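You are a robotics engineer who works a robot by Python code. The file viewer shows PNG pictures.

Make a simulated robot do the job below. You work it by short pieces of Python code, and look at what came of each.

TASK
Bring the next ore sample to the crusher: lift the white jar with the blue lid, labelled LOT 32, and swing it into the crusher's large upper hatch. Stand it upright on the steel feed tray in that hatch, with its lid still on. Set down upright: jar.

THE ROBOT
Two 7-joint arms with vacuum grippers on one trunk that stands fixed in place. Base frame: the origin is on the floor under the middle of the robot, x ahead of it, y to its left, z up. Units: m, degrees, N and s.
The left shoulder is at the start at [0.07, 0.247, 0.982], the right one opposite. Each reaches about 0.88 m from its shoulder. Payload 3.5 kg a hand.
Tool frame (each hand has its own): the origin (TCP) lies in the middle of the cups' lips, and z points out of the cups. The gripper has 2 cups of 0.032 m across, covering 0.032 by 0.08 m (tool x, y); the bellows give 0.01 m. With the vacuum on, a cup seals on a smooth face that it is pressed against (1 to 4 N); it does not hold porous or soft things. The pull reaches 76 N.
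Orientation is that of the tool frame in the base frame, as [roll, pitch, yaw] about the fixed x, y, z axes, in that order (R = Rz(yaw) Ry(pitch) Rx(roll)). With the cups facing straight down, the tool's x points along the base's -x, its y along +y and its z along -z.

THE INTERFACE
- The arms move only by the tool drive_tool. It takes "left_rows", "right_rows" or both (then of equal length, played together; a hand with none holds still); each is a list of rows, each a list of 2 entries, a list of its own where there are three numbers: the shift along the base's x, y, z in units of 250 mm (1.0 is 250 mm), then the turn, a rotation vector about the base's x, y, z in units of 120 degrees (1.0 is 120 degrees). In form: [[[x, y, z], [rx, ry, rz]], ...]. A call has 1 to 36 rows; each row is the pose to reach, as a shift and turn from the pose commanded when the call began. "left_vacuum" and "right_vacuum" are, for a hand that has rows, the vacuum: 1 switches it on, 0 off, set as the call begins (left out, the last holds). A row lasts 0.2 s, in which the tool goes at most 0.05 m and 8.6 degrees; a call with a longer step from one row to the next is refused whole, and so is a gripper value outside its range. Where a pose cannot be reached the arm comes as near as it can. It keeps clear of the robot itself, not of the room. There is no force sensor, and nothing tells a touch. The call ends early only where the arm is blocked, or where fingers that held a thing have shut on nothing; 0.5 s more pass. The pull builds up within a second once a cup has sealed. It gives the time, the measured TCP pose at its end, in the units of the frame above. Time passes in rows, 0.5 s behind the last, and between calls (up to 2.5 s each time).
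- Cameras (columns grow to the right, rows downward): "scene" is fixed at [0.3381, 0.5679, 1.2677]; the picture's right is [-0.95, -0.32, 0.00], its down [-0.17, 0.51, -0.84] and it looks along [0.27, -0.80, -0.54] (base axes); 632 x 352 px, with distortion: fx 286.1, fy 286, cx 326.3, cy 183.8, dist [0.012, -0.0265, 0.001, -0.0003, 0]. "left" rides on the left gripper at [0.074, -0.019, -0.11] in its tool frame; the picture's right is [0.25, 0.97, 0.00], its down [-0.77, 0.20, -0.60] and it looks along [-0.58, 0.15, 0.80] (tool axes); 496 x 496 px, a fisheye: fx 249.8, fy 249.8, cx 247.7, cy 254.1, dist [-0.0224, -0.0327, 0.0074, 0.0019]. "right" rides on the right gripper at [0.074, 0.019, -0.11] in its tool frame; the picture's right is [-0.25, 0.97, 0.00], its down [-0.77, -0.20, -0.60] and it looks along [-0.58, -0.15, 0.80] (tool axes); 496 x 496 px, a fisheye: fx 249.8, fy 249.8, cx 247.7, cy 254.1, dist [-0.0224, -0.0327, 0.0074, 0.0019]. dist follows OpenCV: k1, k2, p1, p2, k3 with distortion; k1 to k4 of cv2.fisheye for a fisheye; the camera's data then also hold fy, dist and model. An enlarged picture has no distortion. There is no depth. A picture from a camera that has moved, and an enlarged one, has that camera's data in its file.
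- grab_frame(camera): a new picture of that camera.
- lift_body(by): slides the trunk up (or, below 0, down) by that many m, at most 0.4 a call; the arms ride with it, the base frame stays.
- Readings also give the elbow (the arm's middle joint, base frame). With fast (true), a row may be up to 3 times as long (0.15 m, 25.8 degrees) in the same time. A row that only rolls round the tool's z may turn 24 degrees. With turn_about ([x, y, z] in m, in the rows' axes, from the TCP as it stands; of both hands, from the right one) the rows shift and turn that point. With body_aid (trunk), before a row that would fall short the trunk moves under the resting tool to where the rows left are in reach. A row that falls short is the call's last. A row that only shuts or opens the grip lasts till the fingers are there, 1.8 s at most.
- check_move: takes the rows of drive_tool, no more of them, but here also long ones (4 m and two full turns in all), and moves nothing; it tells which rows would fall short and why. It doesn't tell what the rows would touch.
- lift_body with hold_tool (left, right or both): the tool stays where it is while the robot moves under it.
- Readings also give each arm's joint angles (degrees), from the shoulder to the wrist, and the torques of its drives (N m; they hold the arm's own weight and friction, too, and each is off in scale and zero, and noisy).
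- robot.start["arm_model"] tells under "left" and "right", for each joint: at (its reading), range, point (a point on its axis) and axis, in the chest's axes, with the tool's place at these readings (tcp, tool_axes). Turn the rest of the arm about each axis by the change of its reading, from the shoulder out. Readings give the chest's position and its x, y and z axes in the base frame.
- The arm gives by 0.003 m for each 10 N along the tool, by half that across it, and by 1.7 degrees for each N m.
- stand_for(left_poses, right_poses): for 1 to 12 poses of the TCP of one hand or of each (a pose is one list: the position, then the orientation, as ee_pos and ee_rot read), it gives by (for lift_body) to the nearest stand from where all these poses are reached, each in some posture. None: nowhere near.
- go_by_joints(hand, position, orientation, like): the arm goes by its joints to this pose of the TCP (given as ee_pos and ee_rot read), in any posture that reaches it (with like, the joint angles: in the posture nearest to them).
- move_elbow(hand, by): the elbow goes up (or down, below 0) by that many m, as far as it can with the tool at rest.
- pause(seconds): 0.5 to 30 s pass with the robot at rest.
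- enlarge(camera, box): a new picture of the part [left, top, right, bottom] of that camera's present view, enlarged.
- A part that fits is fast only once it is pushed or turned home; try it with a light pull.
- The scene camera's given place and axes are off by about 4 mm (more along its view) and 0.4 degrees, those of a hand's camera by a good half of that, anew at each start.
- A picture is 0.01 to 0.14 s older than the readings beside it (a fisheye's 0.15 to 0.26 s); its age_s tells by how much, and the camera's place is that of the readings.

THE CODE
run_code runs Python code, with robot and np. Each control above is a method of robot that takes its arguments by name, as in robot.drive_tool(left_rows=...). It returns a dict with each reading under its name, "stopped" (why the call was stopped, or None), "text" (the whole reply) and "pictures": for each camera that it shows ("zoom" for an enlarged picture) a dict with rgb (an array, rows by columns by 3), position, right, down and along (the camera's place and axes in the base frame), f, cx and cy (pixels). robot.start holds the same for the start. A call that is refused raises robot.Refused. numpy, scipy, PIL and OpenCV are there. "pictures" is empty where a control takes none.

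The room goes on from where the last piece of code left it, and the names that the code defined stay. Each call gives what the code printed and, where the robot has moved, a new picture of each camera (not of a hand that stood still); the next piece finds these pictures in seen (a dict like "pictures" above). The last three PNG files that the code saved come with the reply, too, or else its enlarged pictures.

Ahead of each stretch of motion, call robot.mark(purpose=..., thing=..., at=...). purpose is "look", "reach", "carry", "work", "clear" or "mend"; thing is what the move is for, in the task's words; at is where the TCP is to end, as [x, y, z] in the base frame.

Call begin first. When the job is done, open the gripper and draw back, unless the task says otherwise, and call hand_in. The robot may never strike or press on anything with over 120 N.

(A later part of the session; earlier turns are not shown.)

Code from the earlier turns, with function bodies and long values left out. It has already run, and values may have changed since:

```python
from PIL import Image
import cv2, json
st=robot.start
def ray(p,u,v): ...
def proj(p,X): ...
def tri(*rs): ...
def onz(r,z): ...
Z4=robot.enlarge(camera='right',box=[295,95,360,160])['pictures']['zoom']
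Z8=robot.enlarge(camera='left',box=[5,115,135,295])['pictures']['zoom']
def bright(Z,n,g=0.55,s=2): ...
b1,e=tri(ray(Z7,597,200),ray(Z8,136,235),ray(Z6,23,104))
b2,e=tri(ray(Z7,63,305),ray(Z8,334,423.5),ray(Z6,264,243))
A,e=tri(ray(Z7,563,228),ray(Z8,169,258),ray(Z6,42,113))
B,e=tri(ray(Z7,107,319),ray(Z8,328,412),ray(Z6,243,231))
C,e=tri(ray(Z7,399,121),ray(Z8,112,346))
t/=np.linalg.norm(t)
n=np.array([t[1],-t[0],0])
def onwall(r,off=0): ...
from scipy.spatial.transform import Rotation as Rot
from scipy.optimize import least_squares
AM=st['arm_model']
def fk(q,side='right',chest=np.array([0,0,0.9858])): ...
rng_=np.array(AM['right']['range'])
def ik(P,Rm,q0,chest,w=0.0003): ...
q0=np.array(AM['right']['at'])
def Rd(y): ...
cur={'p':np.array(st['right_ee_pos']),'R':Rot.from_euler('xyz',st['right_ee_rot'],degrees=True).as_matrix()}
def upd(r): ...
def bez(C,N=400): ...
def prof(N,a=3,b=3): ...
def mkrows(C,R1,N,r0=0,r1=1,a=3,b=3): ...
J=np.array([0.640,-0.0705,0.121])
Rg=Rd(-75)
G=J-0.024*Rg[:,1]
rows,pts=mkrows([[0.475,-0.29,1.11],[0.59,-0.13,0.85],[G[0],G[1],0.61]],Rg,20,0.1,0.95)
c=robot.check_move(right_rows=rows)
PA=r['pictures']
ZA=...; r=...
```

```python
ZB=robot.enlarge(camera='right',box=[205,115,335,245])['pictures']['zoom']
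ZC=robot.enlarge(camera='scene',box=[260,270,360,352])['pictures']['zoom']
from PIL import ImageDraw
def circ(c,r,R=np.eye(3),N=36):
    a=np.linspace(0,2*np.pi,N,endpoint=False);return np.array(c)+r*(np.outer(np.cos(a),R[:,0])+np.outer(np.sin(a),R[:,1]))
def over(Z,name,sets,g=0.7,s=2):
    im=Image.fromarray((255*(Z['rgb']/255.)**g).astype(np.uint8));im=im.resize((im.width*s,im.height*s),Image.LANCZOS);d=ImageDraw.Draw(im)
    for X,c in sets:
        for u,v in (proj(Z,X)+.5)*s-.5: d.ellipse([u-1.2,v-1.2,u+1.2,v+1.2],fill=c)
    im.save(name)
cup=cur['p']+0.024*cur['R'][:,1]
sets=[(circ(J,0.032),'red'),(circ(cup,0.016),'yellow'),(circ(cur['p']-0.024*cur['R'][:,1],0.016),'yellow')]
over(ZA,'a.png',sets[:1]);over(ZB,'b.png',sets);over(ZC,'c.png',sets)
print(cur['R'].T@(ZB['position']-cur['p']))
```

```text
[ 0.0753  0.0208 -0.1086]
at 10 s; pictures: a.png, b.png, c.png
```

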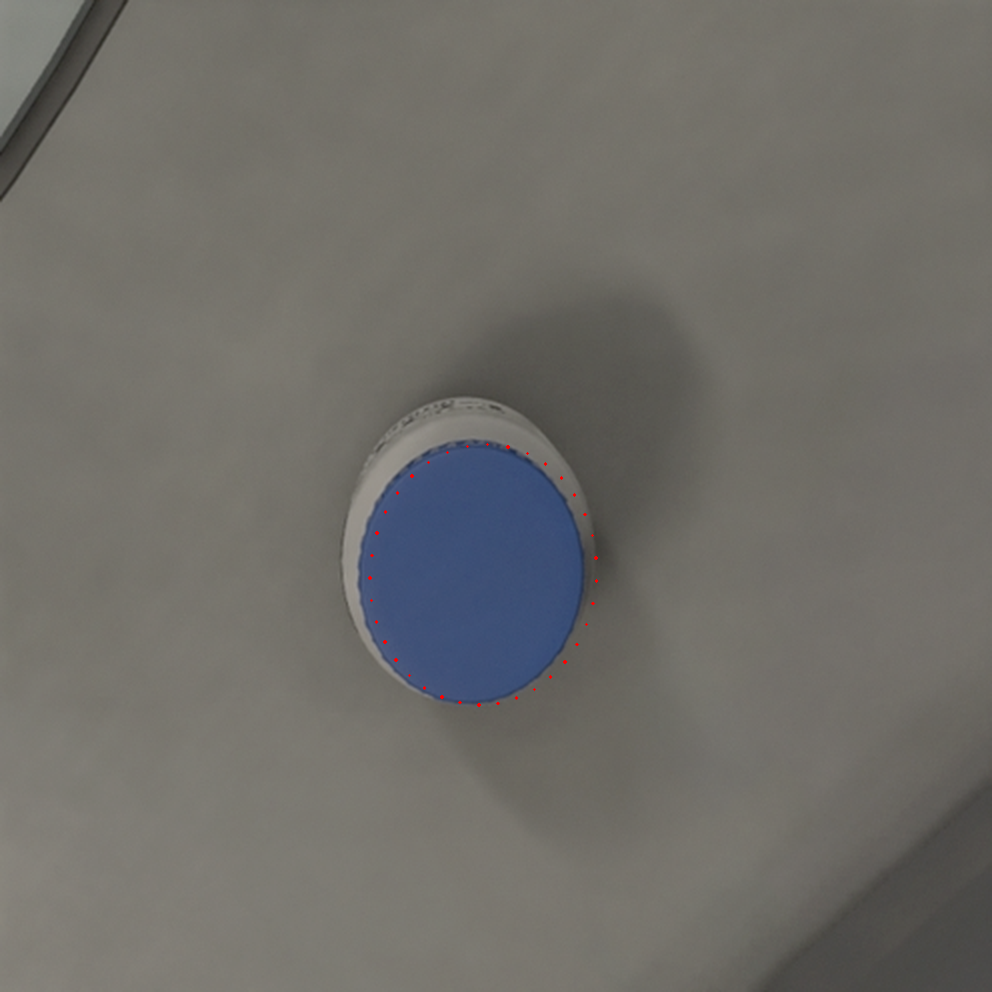

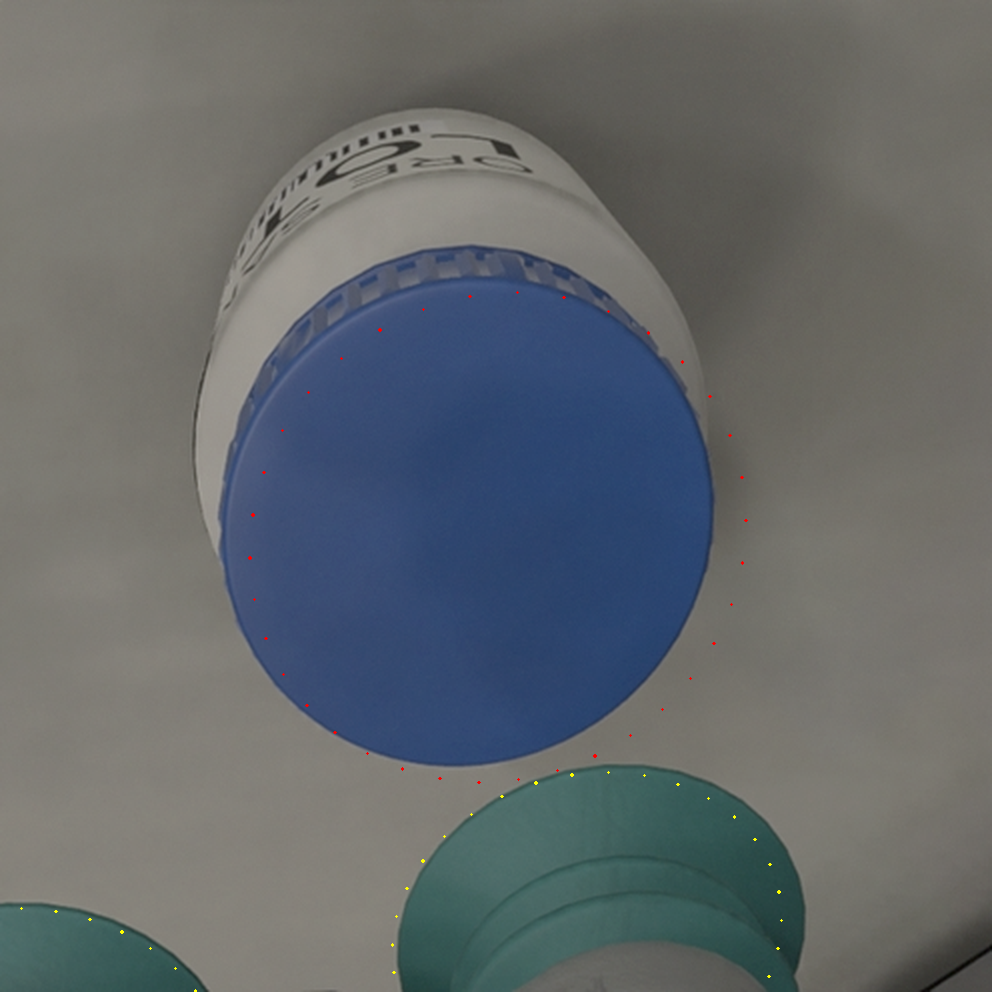

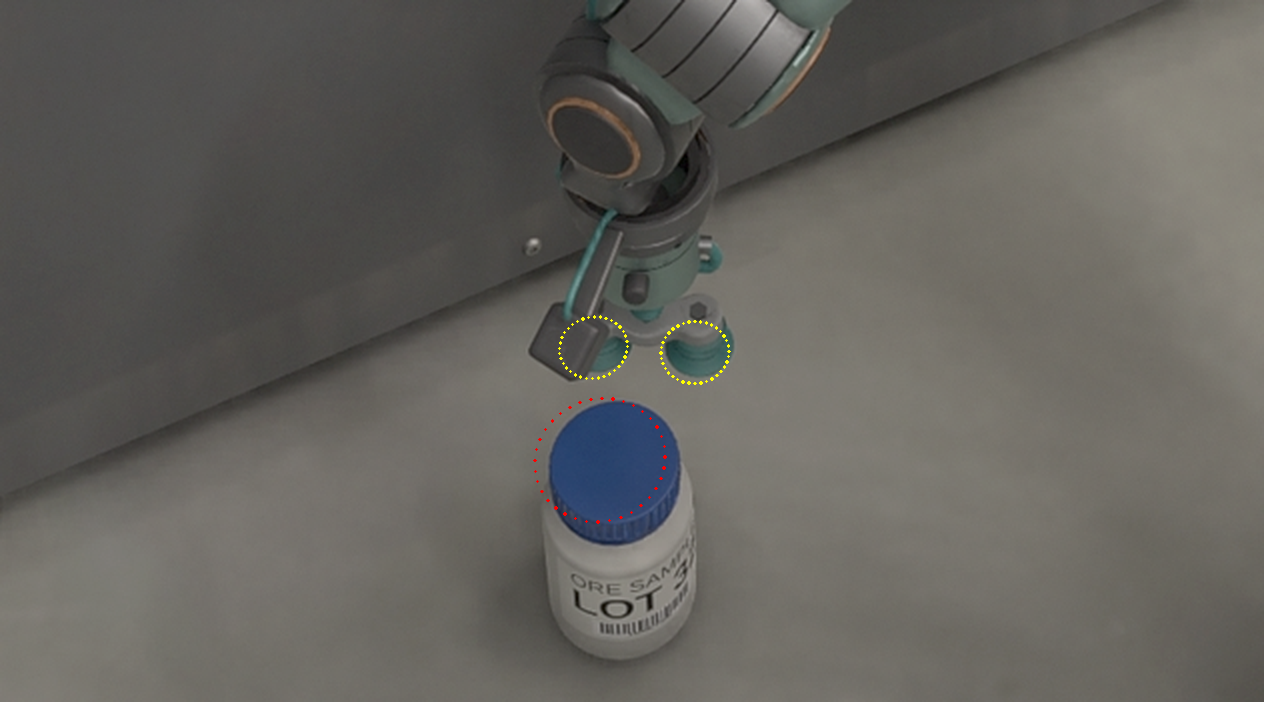

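```python
eB=np.array([(470,279),(350,312),(265,392),(225,490),(228,590),(275,690),(360,750),(455,766),(560,743),(650,677),(702,585),(713,500),(692,408),(630,325),(550,287)])/2
eA=np.array([(472,445),(583,565),(470,703),(361,575),(385,488),(556,485),(555,660),(389,665)])/2
def res(x):
    out=[]
    for Z,E,w in ((ZB,eB,1),(ZA,eA,1)):
        P=np.array([onz(ray(Z,*e),x[2]) for e in E]);c=x[:2]+(x[4:6] if Z is ZA else 0)
        out+=list(w*(np.linalg.norm(P[:,:2]-c,axis=1)-x[3]))
    return np.r_[out,0.2*x[4:6]]
f=least_squares(res,[0.64,-0.07,0.12,0.032,0,0]);print(f.x,np.abs(f.fun).max())
print(tri(ray(ZB,234,262),ray(ZC,307.5,231.5)),tri(ray(ZB,234,262),ray(Z4,222,300)))
print(tri(ray(ZB,218,54),ray(ZC,309,329)))
```

```text
[ 0.6361 -0.0692  0.1193  0.032   0.0007 -0.0014] 0.0007046610600078898
(array([ 0.6333, -0.0666,  0.1246]), [0.0031, 0.0031]) (array([ 0.6399, -0.0684,  0.1157]), [0.0034, 0.0034])
(array([ 0.6293, -0.0356,  0.0055]), [0.008, 0.008])
at 10 s; pictures: none, as the robot has not moved
```

```python
J=np.array([0.6352,-0.0695,0.120]);G=J-0.024*Rg[:,1];G[2]=0.1160
robot.mark(purpose='reach',thing='white jar with the blue lid, LOT 32',at=G.tolist())
rows,pts=mkrows([[G[0],G[1],0.17],[G[0],G[1],0.15],G],Rg,8,0,0.7,a=1,b=5)
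print(pts)
r=robot.drive_tool(right_rows=rows,right_vacuum=1);upd(r)
ZD=robot.enlarge(camera='right',box=[190,120,380,310])['pictures']['zoom']
ZE=robot.enlarge(camera='scene',box=[270,295,350,352])['pictures']['zoom']
```

```text
[[ 0.6153 -0.076   0.2035]
 [ 0.6137 -0.0759  0.1841]
 [ 0.6127 -0.0758  0.1647]
 [ 0.6122 -0.0757  0.1484]
 [ 0.6121 -0.0757  0.1355]
 [ 0.612  -0.0757  0.1257]
 [ 0.612  -0.0757  0.1192]
 [ 0.612  -0.0757  0.116 ]]
clock: 11.7
left_ee_pos: [0.5661, 0.0344, 0.7784]
left_ee_rot: [179.9, 0.0, -179.9]
left_joint angles: [149.7, -15.0, 17.8, 44.6, 15.5, -102.5, 7.8]
left_joint torques: [16.3, 7.85, -0.18, -9.66, -0.03, 0.33, -0.04]
left_elbow: [0.2687, 0.1437, 0.8588]
right_ee_pos: [0.6145, -0.0757, 0.1161]
right_ee_rot: [178.7, 0.2, 104.6]
right_joint angles: [88.7, -8.4, 26.6, 55.7, 30.8, -27.9, 66.9]
right_joint torques: [6.46, 0.98, -0.95, -0.75, 0.0, 0.7, 0.06]
right_elbow: [0.4188, -0.182, 0.5463]
right joints allow a turn about the tool's z of: [180.0, -280.0]
trunk travel left (down, up): [-0.077, 0.763]
chest position: [-0.0002, -0.0004, 0.5869]
chest axes: [[1.0, -0.0001, 0.0007], [0.0001, 1.0, 0.0006], [-0.0007, -0.0006, 1.0]]
at 12 s; pictures: scene, right, 053_zoom.png, 054_zoom.png
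```

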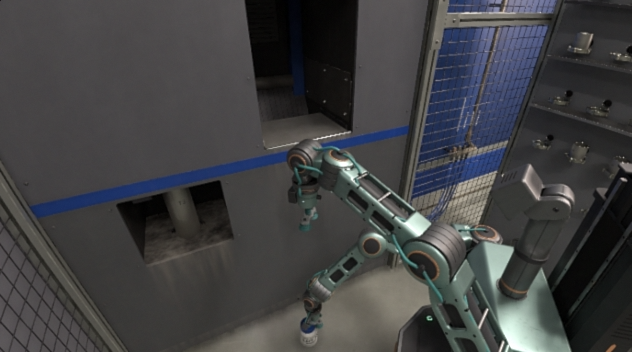

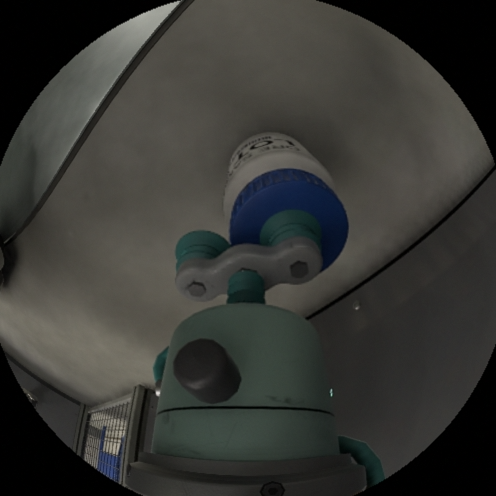

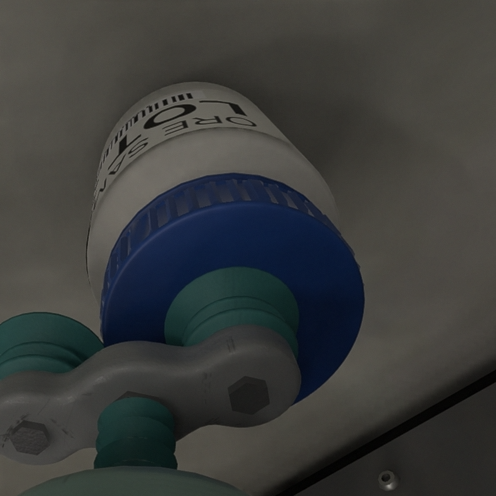

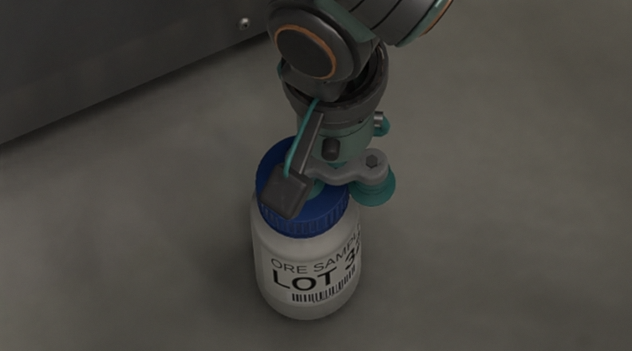

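```python
eD=np.array([(235,201),(180,215),(135,255),(108,305),(290,212),(335,243),(360,285),(363,325),(345,366),(310,397)])
def fitlid(Z,E,z0):
    def res(x):
        P=np.array([onz(ray(Z,*e),x[2]) for e in E]);return np.linalg.norm(P[:,:2]-x[:2],axis=1)-0.032
    c=onz(ray(Z,*E.mean(0)),z0)
    f=least_squares(res,c);return f.x,np.abs(f.fun).max()
print(fitlid(ZD,eD,0.12))
cur['p']=G.copy();cur['R']=Rg.copy()
T=np.array([G[0],G[1],0.16])
robot.mark(purpose='carry',thing='white jar with the blue lid, LOT 32',at=T.tolist())
rows,pts=mkrows([T],None,5,a=3,b=1)
r=robot.drive_tool(right_rows=rows);upd(r)
ZF=robot.enlarge(camera='right',box=[190,120,380,310])['pictures']['zoom']
ZG=robot.enlarge(camera='scene',box=[270,295,350,352])['pictures']['zoom']
```

```text
(array([ 0.6359, -0.0692,  0.1195]), np.float64(0.001134448083276611))
clock: 13.1
left_ee_pos: [0.5664, 0.0344, 0.7781]
left_ee_rot: [179.9, 0.0, -179.9]
left_joint angles: [149.7, -15.1, 17.8, 44.5, 15.5, -102.6, 7.8]
left_joint torques: [16.74, 7.4, -0.66, -9.72, -0.04, 0.26, -0.05]
left_elbow: [0.2687, 0.1437, 0.8588]
right_ee_pos: [0.6133, -0.075, 0.1578]
right_ee_rot: [179.1, 0.3, 104.7]
right_joint angles: [95.0, -6.9, 28.7, 62.3, 32.4, -27.9, 67.8]
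right_joint torques: [9.1, 0.81, -1.44, -1.11, 0.36, 0.43, -0.04]
right_elbow: [0.4265, -0.1871, 0.5866]
right joints allow a turn about the tool's z of: [160.0, -280.0]
trunk travel left (down, up): [-0.077, 0.763]
chest position: [0.0001, -0.0004, 0.5867]
chest axes: [[1.0, 0.0, 0.0002], [0.0, 1.0, 0.0006], [-0.0002, -0.0006, 1.0]]
at 13 s; pictures: scene, right, 057_zoom.png, 058_zoom.png
```

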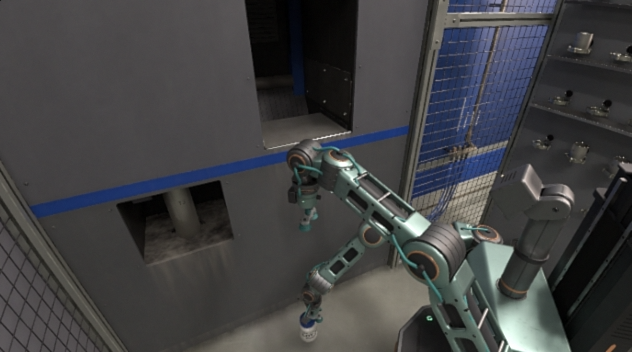

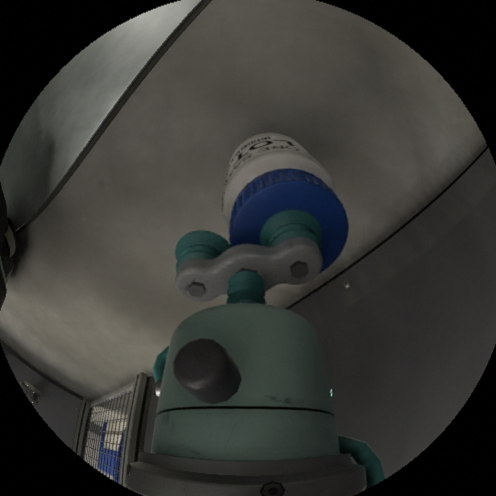

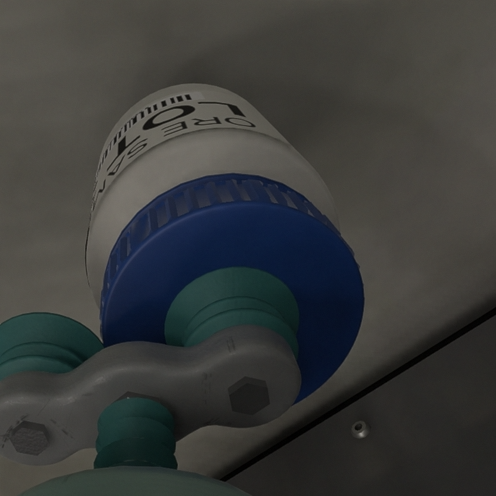

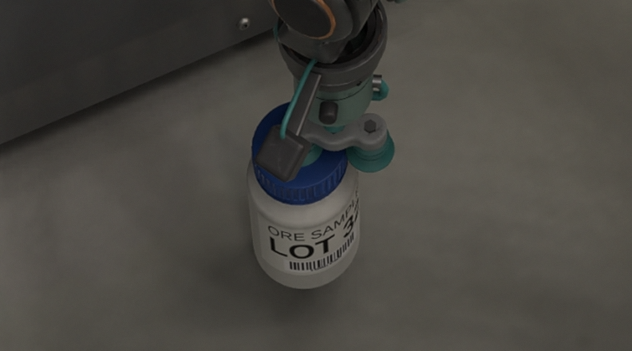

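```python
robot.mark(purpose='carry',thing='white jar with the blue lid, LOT 32',at=[float(G[0]),float(G[1]),0.71])
r=robot.lift_body(by=0.4);print(r['stopped'],r['right_ee_pos'])
if r['stopped'] is None:
    r=robot.lift_body(by=0.15)
upd(r)
pl=robot.grab_frame(camera='left')['pictures']['left']
edge=[(np.array([n*0.6856+t*tt+[0,0,z] for z in np.arange(0.9,1.55,0.05) for tt in (0.1147,0.441)]),'red')]
over(pl,'a.png',edge,0.5)
```

```text
None [0.6121, -0.0755, 0.5574]
clock: 20.9
left_ee_pos: [0.5662, 0.0342, 1.3265]
left_ee_rot: [179.9, 0.0, -179.9]
left_joint angles: [149.8, -15.0, 17.9, 44.8, 15.3, -102.3, 8.1]
left_joint torques: [16.57, 6.38, -0.9, -10.69, -0.1, 0.11, -0.06]
left_elbow: [0.2688, 0.146, 1.4151]
right_ee_pos: [0.6119, -0.0752, 0.7064]
right_ee_rot: [179.1, 0.3, 104.7]
right_joint angles: [94.9, -6.8, 28.9, 62.4, 32.5, -27.7, 67.6]
right_joint torques: [9.93, 1.78, -0.69, -0.44, 0.35, 0.44, 0.02]
right_elbow: [0.4237, -0.1912, 1.1354]
trunk travel left (down, up): [-0.627, 0.213]
chest position: [0.0009, -0.001, 1.1356]
chest axes: [[1.0, 0.0, -0.0003], [0.0, 1.0, 0.0006], [0.0003, -0.0006, 1.0]]
at 21 s; pictures: scene, right, left, a.png
```

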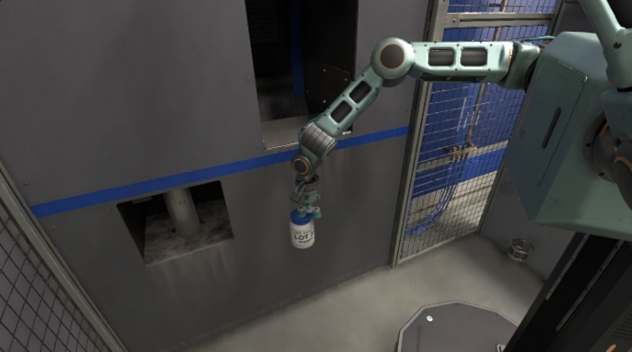

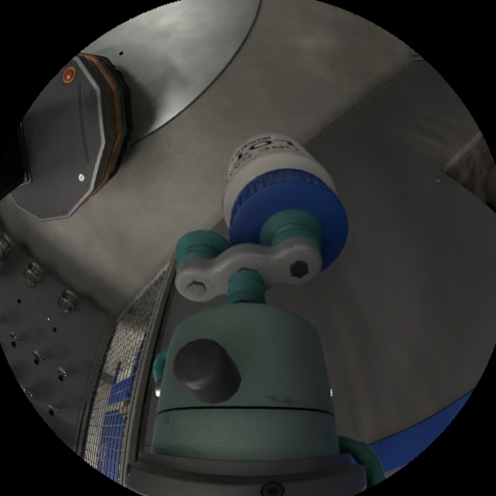

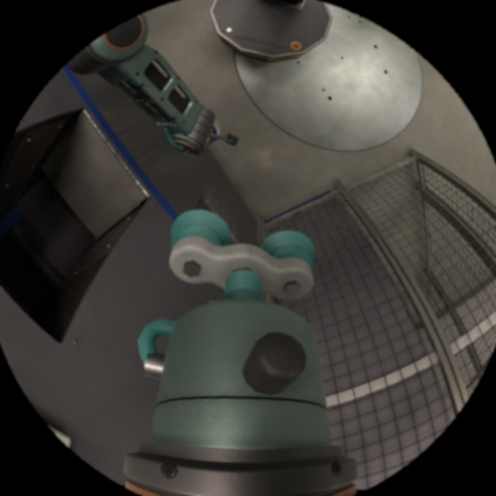

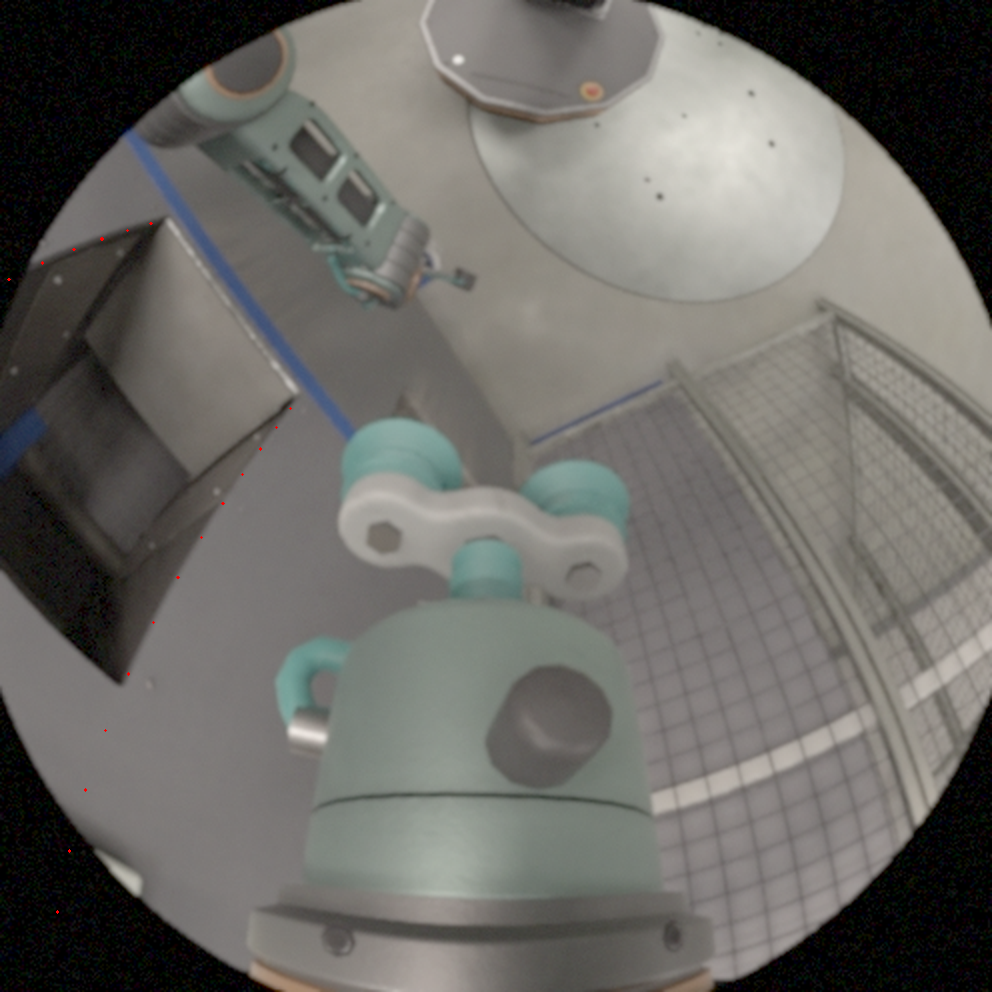

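```python
print('top corner',onwall(ray(pl,60.5,342)),onwall(ray(pl,10,295)))
cur['p']=np.array([0.6115,-0.0755,0.708]);cur['R']=Rg.copy()
Rp=Rd(-93)
JP=n*(0.688+0.085)+t*0.297;TP=JP-0.024*Rp[:,1]
JF=n*(0.688-0.065)+t*0.30;TF=JF-0.024*Rp[:,1];TF[2]=1.002
rows,pts=mkrows([[0.605,-0.08,0.93],[0.585,-0.16,1.002],TF],Rp,14)
ext=[[((np.array([TP[0],TP[1],z])-cur['p'])/0.25).tolist(),rows[-1][1]] for z in (1.0,0.972)]
c=robot.check_move(right_rows=rows+ext);print(c['text'],TF,TP)
if c['text']=='every row is in reach':
    robot.mark(purpose='carry',thing='white jar with the blue lid, LOT 32',at=TF.tolist())
    r=robot.drive_tool(right_rows=rows);upd(r)
    ZH=robot.enlarge(camera='scene',box=[230,0,430,170])['pictures']['zoom']
```

```text
top corner [ 0.7958 -0.1721  1.3111] [ 0.7252 -0.2431  1.3125]
every row is in reach [ 0.6293 -0.2254  1.002 ] [ 0.7335 -0.3333 -0.    ]
clock: 24.1
left_ee_pos: [0.5653, 0.0341, 1.3283]
left_ee_rot: [179.9, 0.0, -179.9]
left_joint angles: [149.8, -15.0, 17.9, 44.7, 15.2, -102.5, 8.1]
left_joint torques: [15.93, 6.64, -0.67, -10.13, -0.02, 0.25, -0.01]
left_elbow: [0.2688, 0.146, 1.4151]
right_ee_pos: [0.6317, -0.2272, 1.0034]
right_ee_rot: [178.9, 0.1, 86.9]
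right_joint angles: [129.8, 11.1, 29.1, 78.0, 45.6, -46.8, 67.9]
right_joint torques: [4.67, -0.49, -1.37, 0.78, 0.21, 0.52, 0.01]
right_elbow: [0.3606, -0.299, 1.3383]
right joints allow a turn about the tool's z of: [120.0, -310.0]
trunk travel left (down, up): [-0.627, 0.213]
chest position: [0.0005, -0.0009, 1.1356]
chest axes: [[1.0, 0.0, 0.0], [0.0, 1.0, 0.0005], [0.0, -0.0005, 1.0]]
at 24 s; pictures: scene, right, 066_zoom.png
```

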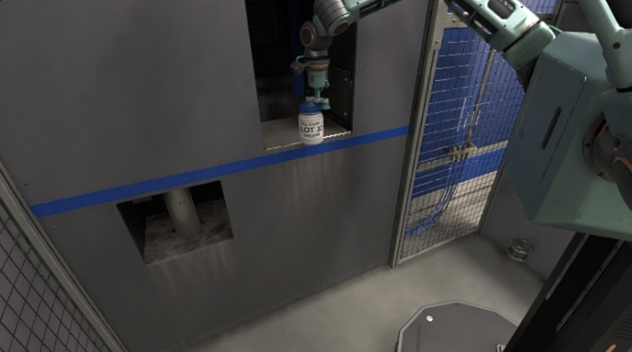

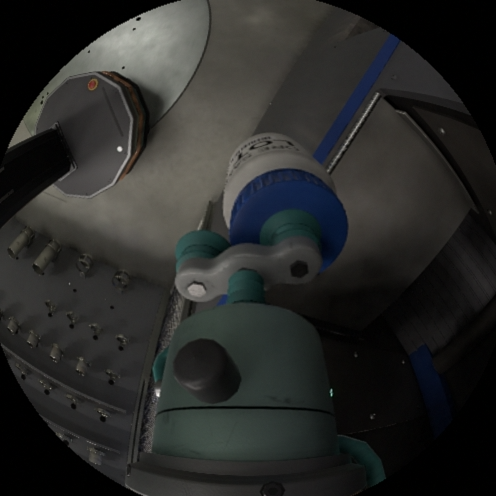

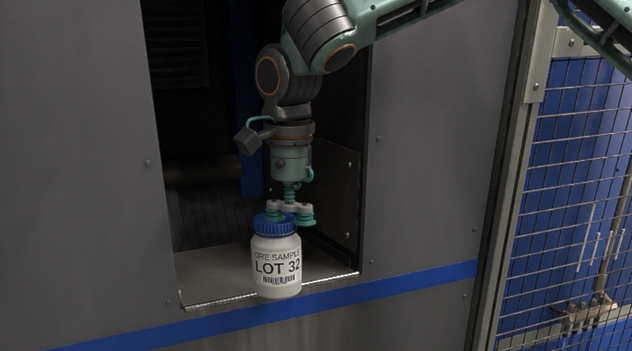

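```python
q=np.array(r['right_joint angles']);ch=np.array(r['chest position'])
print(fk(q,'right',ch)[0])
def dwall(X):
    dn=np.maximum(0.6856-X@n,0);tt=X@t
    din=np.maximum(np.minimum(np.minimum(tt-0.118,0.437-tt),1.31-X[:,2]),0)
    return np.hypot(dn,din)
for s in np.linspace(0,1,8):
    P=TF+(np.array([TP[0],TP[1],0.995])-TF)*s
    q,a,b=ik(P,Rp,q,ch);_,_,pp=fk(q,'right',ch)
    fa=np.linspace(pp[3],pp[5],30)
    print(P,q.round(0),'elbow',pp[3],'axis clearance',dwall(fa).min().round(3),dwall(pp[4:6]).round(3))
ZI=robot.enlarge(camera='right',box=[320,70,450,200])['pictures']['zoom']
ZJ=robot.enlarge(camera='scene',box=[250,90,360,155])['pictures']['zoom']
pl2=robot.grab_frame(camera='left')['pictures']['left']
cup=cur['p']+0.024*cur['R'][:,1]
sets=[(np.array([A,B,C,b1,b2]),'red'),(circ(cup,0.016),'yellow'),(circ(cur['p']-0.024*cur['R'][:,1],0.016),'yellow'),(circ(cup-[0,0,0.1165],0.035),'cyan')]
over(ZI,'a.png',sets);over(ZJ,'b.png',sets);over(pl2,'c.png',sets[:1],0.5)
```

```text
[ 0.6324 -0.226   0.9975]
[ 0.6293 -0.2254  1.002 ] [130.  11.  29.  78.  46. -48.  67.] elbow [ 0.3585 -0.2997  1.3383] axis clearance 0.14 [0.151 0.143]
[ 0.6442 -0.2408  1.001 ] [129.  10.  26.  73.  45. -51.  65.] elbow [ 0.3648 -0.2973  1.33  ] axis clearance 0.128 [0.136 0.133]
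[ 0.6591 -0.2563  1.    ] [127.  10.  24.  68.  44. -53.  62.] elbow [ 0.3716 -0.2942  1.3202] axis clearance 0.119 [0.123 0.126]
[ 0.674  -0.2717  0.999 ] [125.   9.  21.  63.  43. -57.  60.] elbow [ 0.3792 -0.2905  1.3086] axis clearance 0.112 [0.112 0.122]
[ 0.6889 -0.2871  0.998 ] [122.   8.  18.  57.  42. -60.  59.] elbow [ 0.3874 -0.2865  1.2946] axis clearance 0.107 [0.103 0.122]
[ 0.7037 -0.3025  0.997 ] [119.   7.  14.  50.  40. -64.  57.] elbow [ 0.3961 -0.2826  1.2775] axis clearance 0.105 [0.099 0.123]
[ 0.7186 -0.3179  0.996 ] [115.   6.  10.  43.  37. -70.  57.] elbow [ 0.4053 -0.2796  1.2559] axis clearance 0.1 [0.1   0.124]
[ 0.7335 -0.3333  0.995 ] [111.   6.   6.  33.  32. -76.  59.] elbow [ 0.4146 -0.2793  1.2276] axis clearance 0.093 [0.106 0.125]
at 24 s; pictures: a.png, b.png, c.png
```

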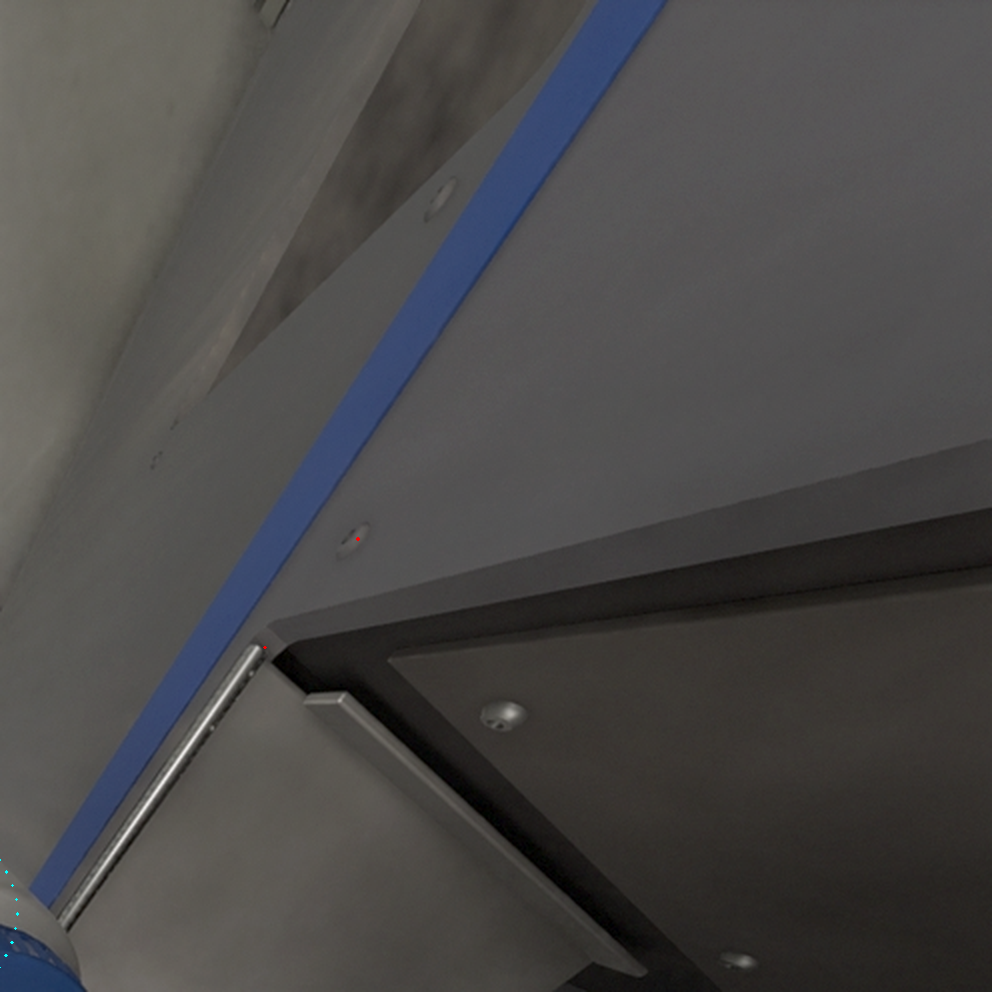

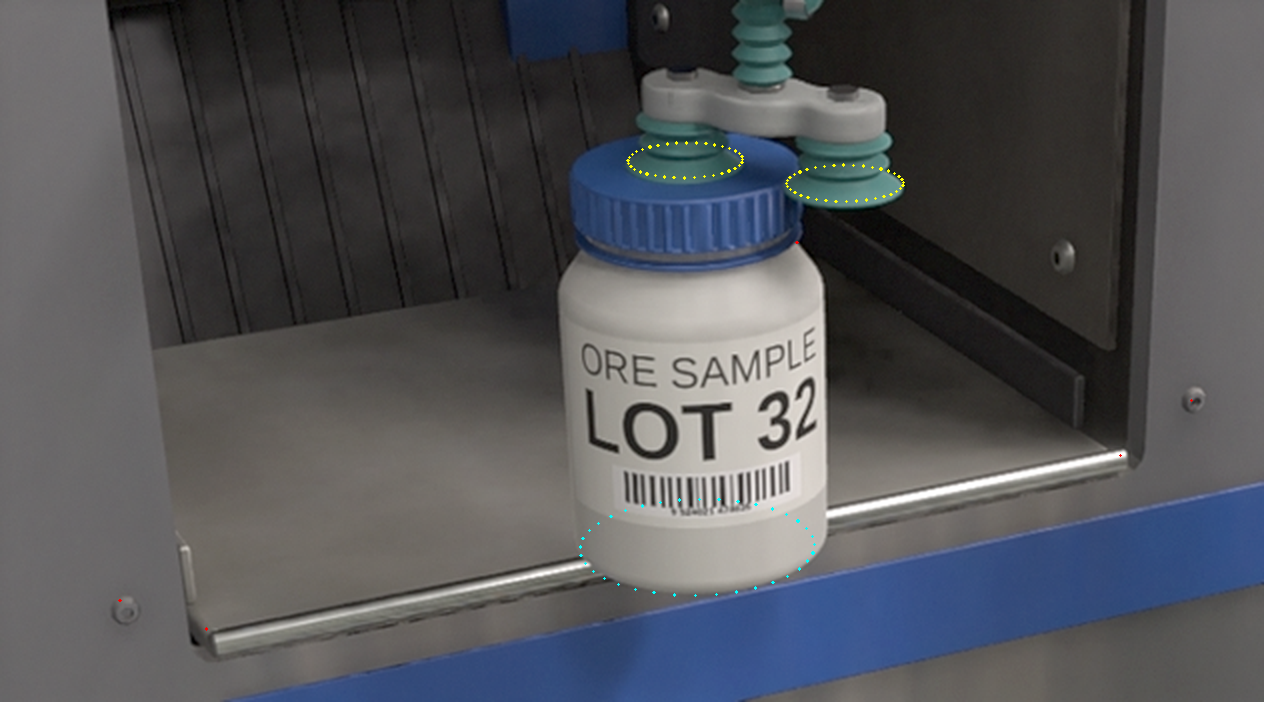

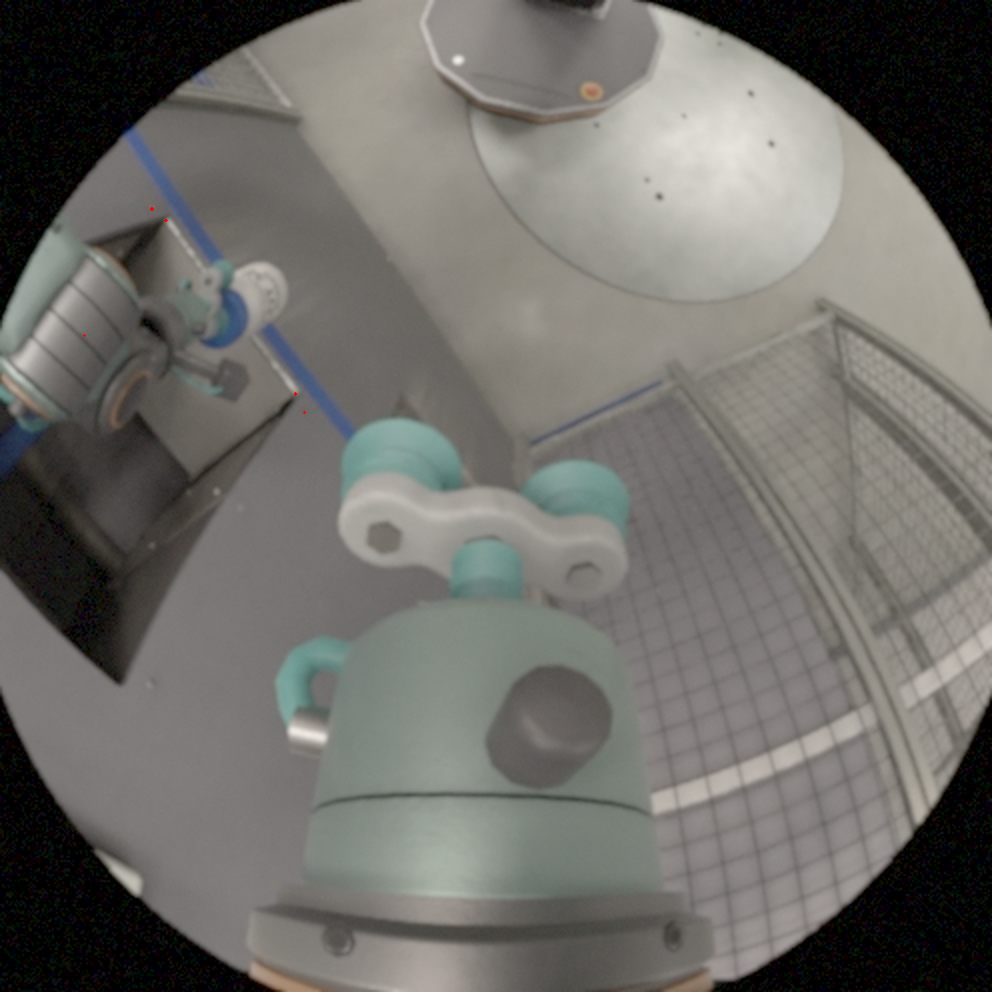

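```python
print(tri(ray(ZI,129,324),ray(ZJ,107,319)),tri(ray(ZI,153,353.5),ray(ZJ,96.5,301)))
cur['p']=TF+np.array([0.001,-0.001,0.001]);cur['R']=Rp.copy()
TP[2]=0.9745
rows,pts=mkrows([[0.70,-0.298,1.003],[TP[0],TP[1],1.003],[TP[0],TP[1],0.995],TP],None,13,a=2,b=7)
print(np.c_[pts,(pts+0.024*Rp[:,1])@n-0.688])
robot.mark(purpose='carry',thing='white jar with the blue lid, LOT 32',at=TP.tolist())
r=robot.drive_tool(right_rows=rows);upd(r)
ZK=robot.enlarge(camera='scene',box=[250,90,360,155])['pictures']['zoom']
ZL=robot.enlarge(camera='right',box=[190,120,380,310])['pictures']['zoom']
cup=cur['p']+0.024*cur['R'][:,1]
over(ZK,'a.png',[(circ([cup[0],cup[1],0.859],0.035,N=12),'cyan')]);bright(ZL,'b.png')
```

```text
(array([ 0.7939, -0.1769,  0.8596]), [0.0007, 0.0007]) (array([ 0.8151, -0.2017,  0.8575]), [0.0008, 0.0008])
[[ 0.6348 -0.2311  1.003  -0.0571]
 [ 0.6438 -0.2403  1.003  -0.0442]
 [ 0.6573 -0.2542  1.003  -0.0248]
 [ 0.6708 -0.2682  1.0029 -0.0054]
 [ 0.6843 -0.2821  1.0026  0.014 ]
 [ 0.6978 -0.2961  1.002   0.0334]
 [ 0.7095 -0.3083  1.0009  0.0503]
 [ 0.7195 -0.3187  0.999   0.0648]
 [ 0.7275 -0.327   0.9954  0.0763]
 [ 0.7323 -0.332   0.9888  0.0832]
 [ 0.7334 -0.3332  0.9818  0.0848]
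 [ 0.7335 -0.3333  0.9769  0.085 ]
 [ 0.7335 -0.3333  0.9745  0.085 ]]
clock: 26.9
left_ee_pos: [0.565, 0.0341, 1.3285]
left_ee_rot: [179.9, 0.0, -179.9]
left_joint angles: [149.8, -15.0, 17.9, 44.7, 15.2, -102.5, 8.1]
left_joint torques: [16.17, 7.44, -0.31, -9.81, -0.08, 0.33, -0.04]
left_elbow: [0.2688, 0.146, 1.4151]
right_ee_pos: [0.7359, -0.3322, 0.9751]
right_ee_rot: [179.0, 0.3, 86.9]
right_joint angles: [108.8, 6.1, 8.5, 33.5, 34.1, -71.4, 57.2]
right_joint torques: [3.48, 0.09, 0.13, 2.24, 0.07, 0.54, 0.12]
right_elbow: [0.4174, -0.2785, 1.218]
right joints allow a turn about the tool's z of: [130.0, -300.0]
trunk travel left (down, up): [-0.627, 0.213]
chest position: [-0.0003, -0.0018, 1.1363]
chest axes: [[1.0, 0.0, 0.0003], [0.0, 1.0, 0.0006], [-0.0003, -0.0006, 1.0]]
at 27 s; pictures: scene, right, a.png, b.png
```

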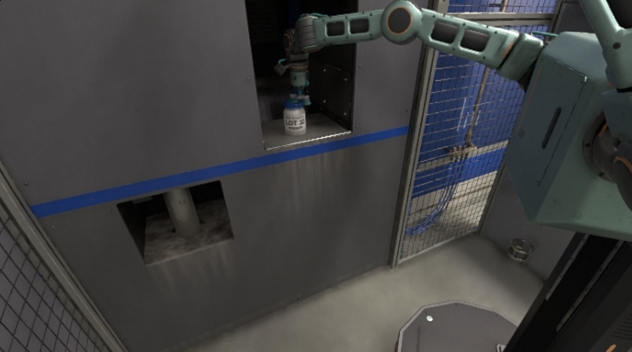

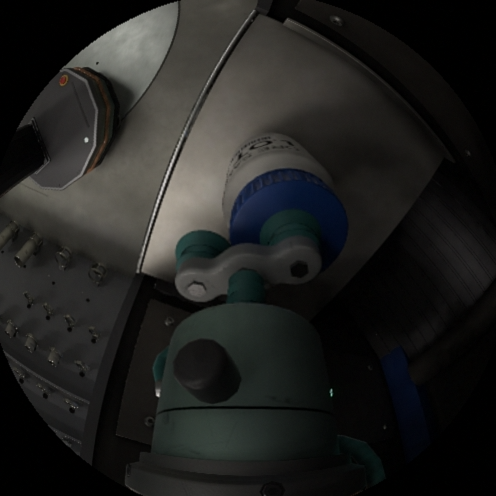

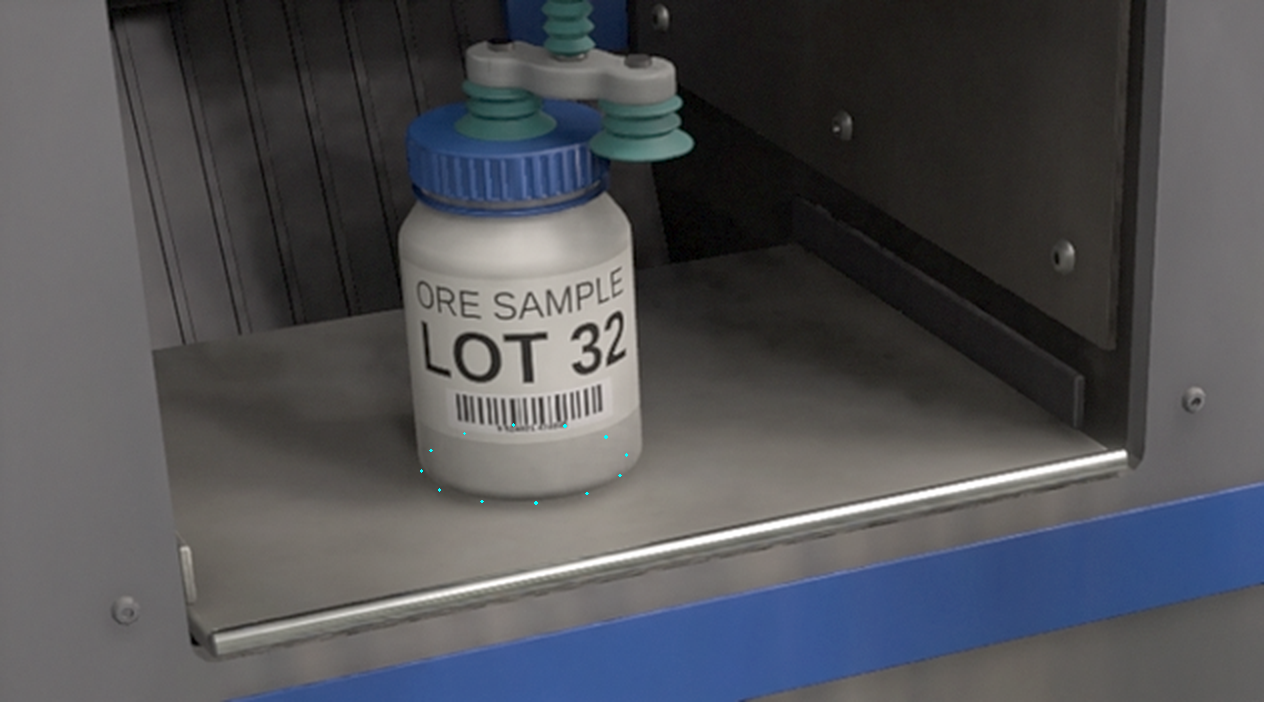

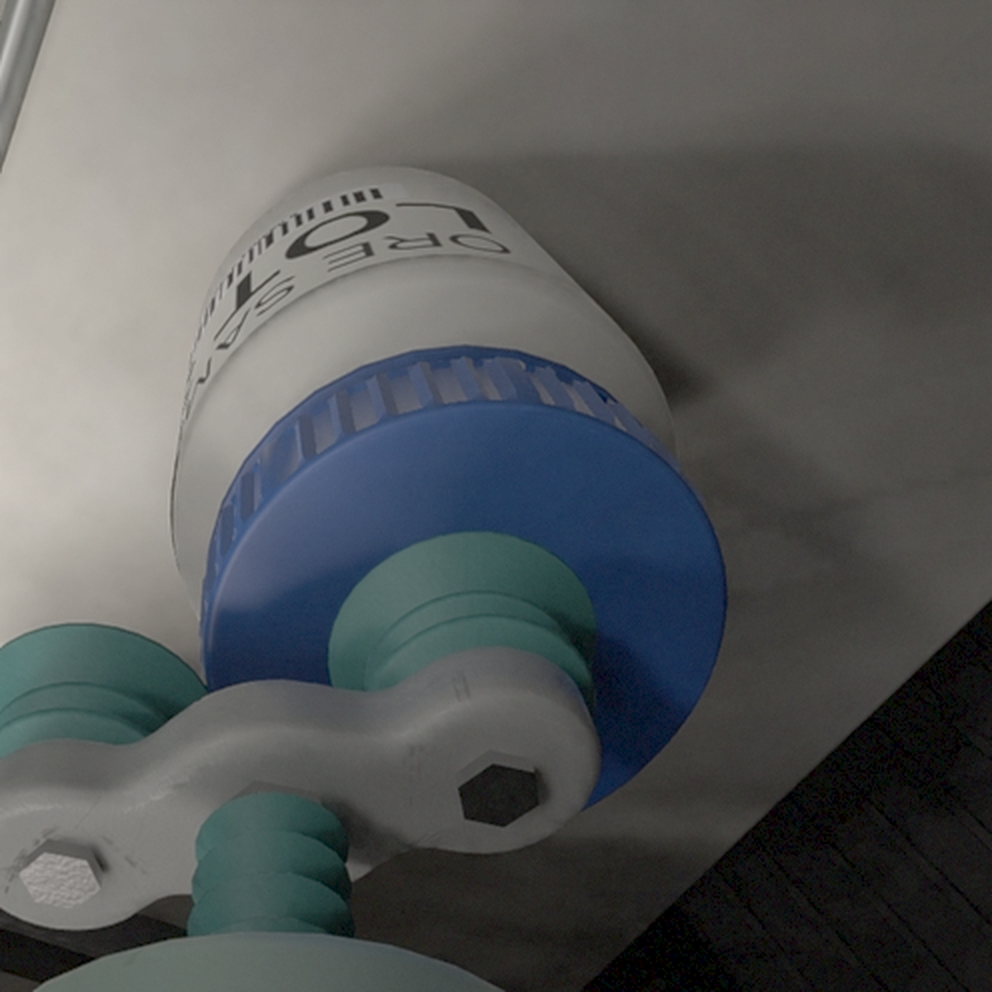

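```python
def shift(Za,Zb,box):
    l,t_,r_,b=box
    a=cv2.cvtColor(Za['rgb'],cv2.COLOR_RGB2GRAY).astype(np.float32);bb=cv2.cvtColor(Zb['rgb'],cv2.COLOR_RGB2GRAY).astype(np.float32)
    T=cv2.resize(a[t_:b,l:r_],None,fx=8,fy=8,interpolation=cv2.INTER_CUBIC);I=cv2.resize(bb[t_-8:b+8,l-8:r_+8],None,fx=8,fy=8,interpolation=cv2.INTER_CUBIC)
    m=cv2.matchTemplate(I,T,cv2.TM_CCOEFF_NORMED);y,x=np.unravel_index(m.argmax(),m.shape);return x/8-8,y/8-8,round(float(m.max()),2)
for nm,Z in (('floor',ZD),('now',ZL)):
    print(nm,shift(ZF,Z,(140,97,235,135)),shift(ZF,Z,(170,170,290,215)))
ZM=robot.enlarge(camera='right',box=[235,0,335,70])['pictures']['zoom']
over(ZM,'a.png',[(np.array([[0.7939,-0.1769,0.8596],[0.8151,-0.2017,0.8575]]),'red')],0.5)
ZN=robot.enlarge(camera='scene',box=[270,112,320,142])['pictures']['zoom'];bright(ZN,'b.png',0.8)
```

```text
floor (np.float64(1.125), np.float64(-1.0), 0.98) (np.float64(0.25), np.float64(-0.25), 1.0)
now (np.float64(-0.125), np.float64(-0.375), 0.95) (np.float64(0.0), np.float64(-0.75), 0.96)
at 27 s; pictures: a.png, b.png
```

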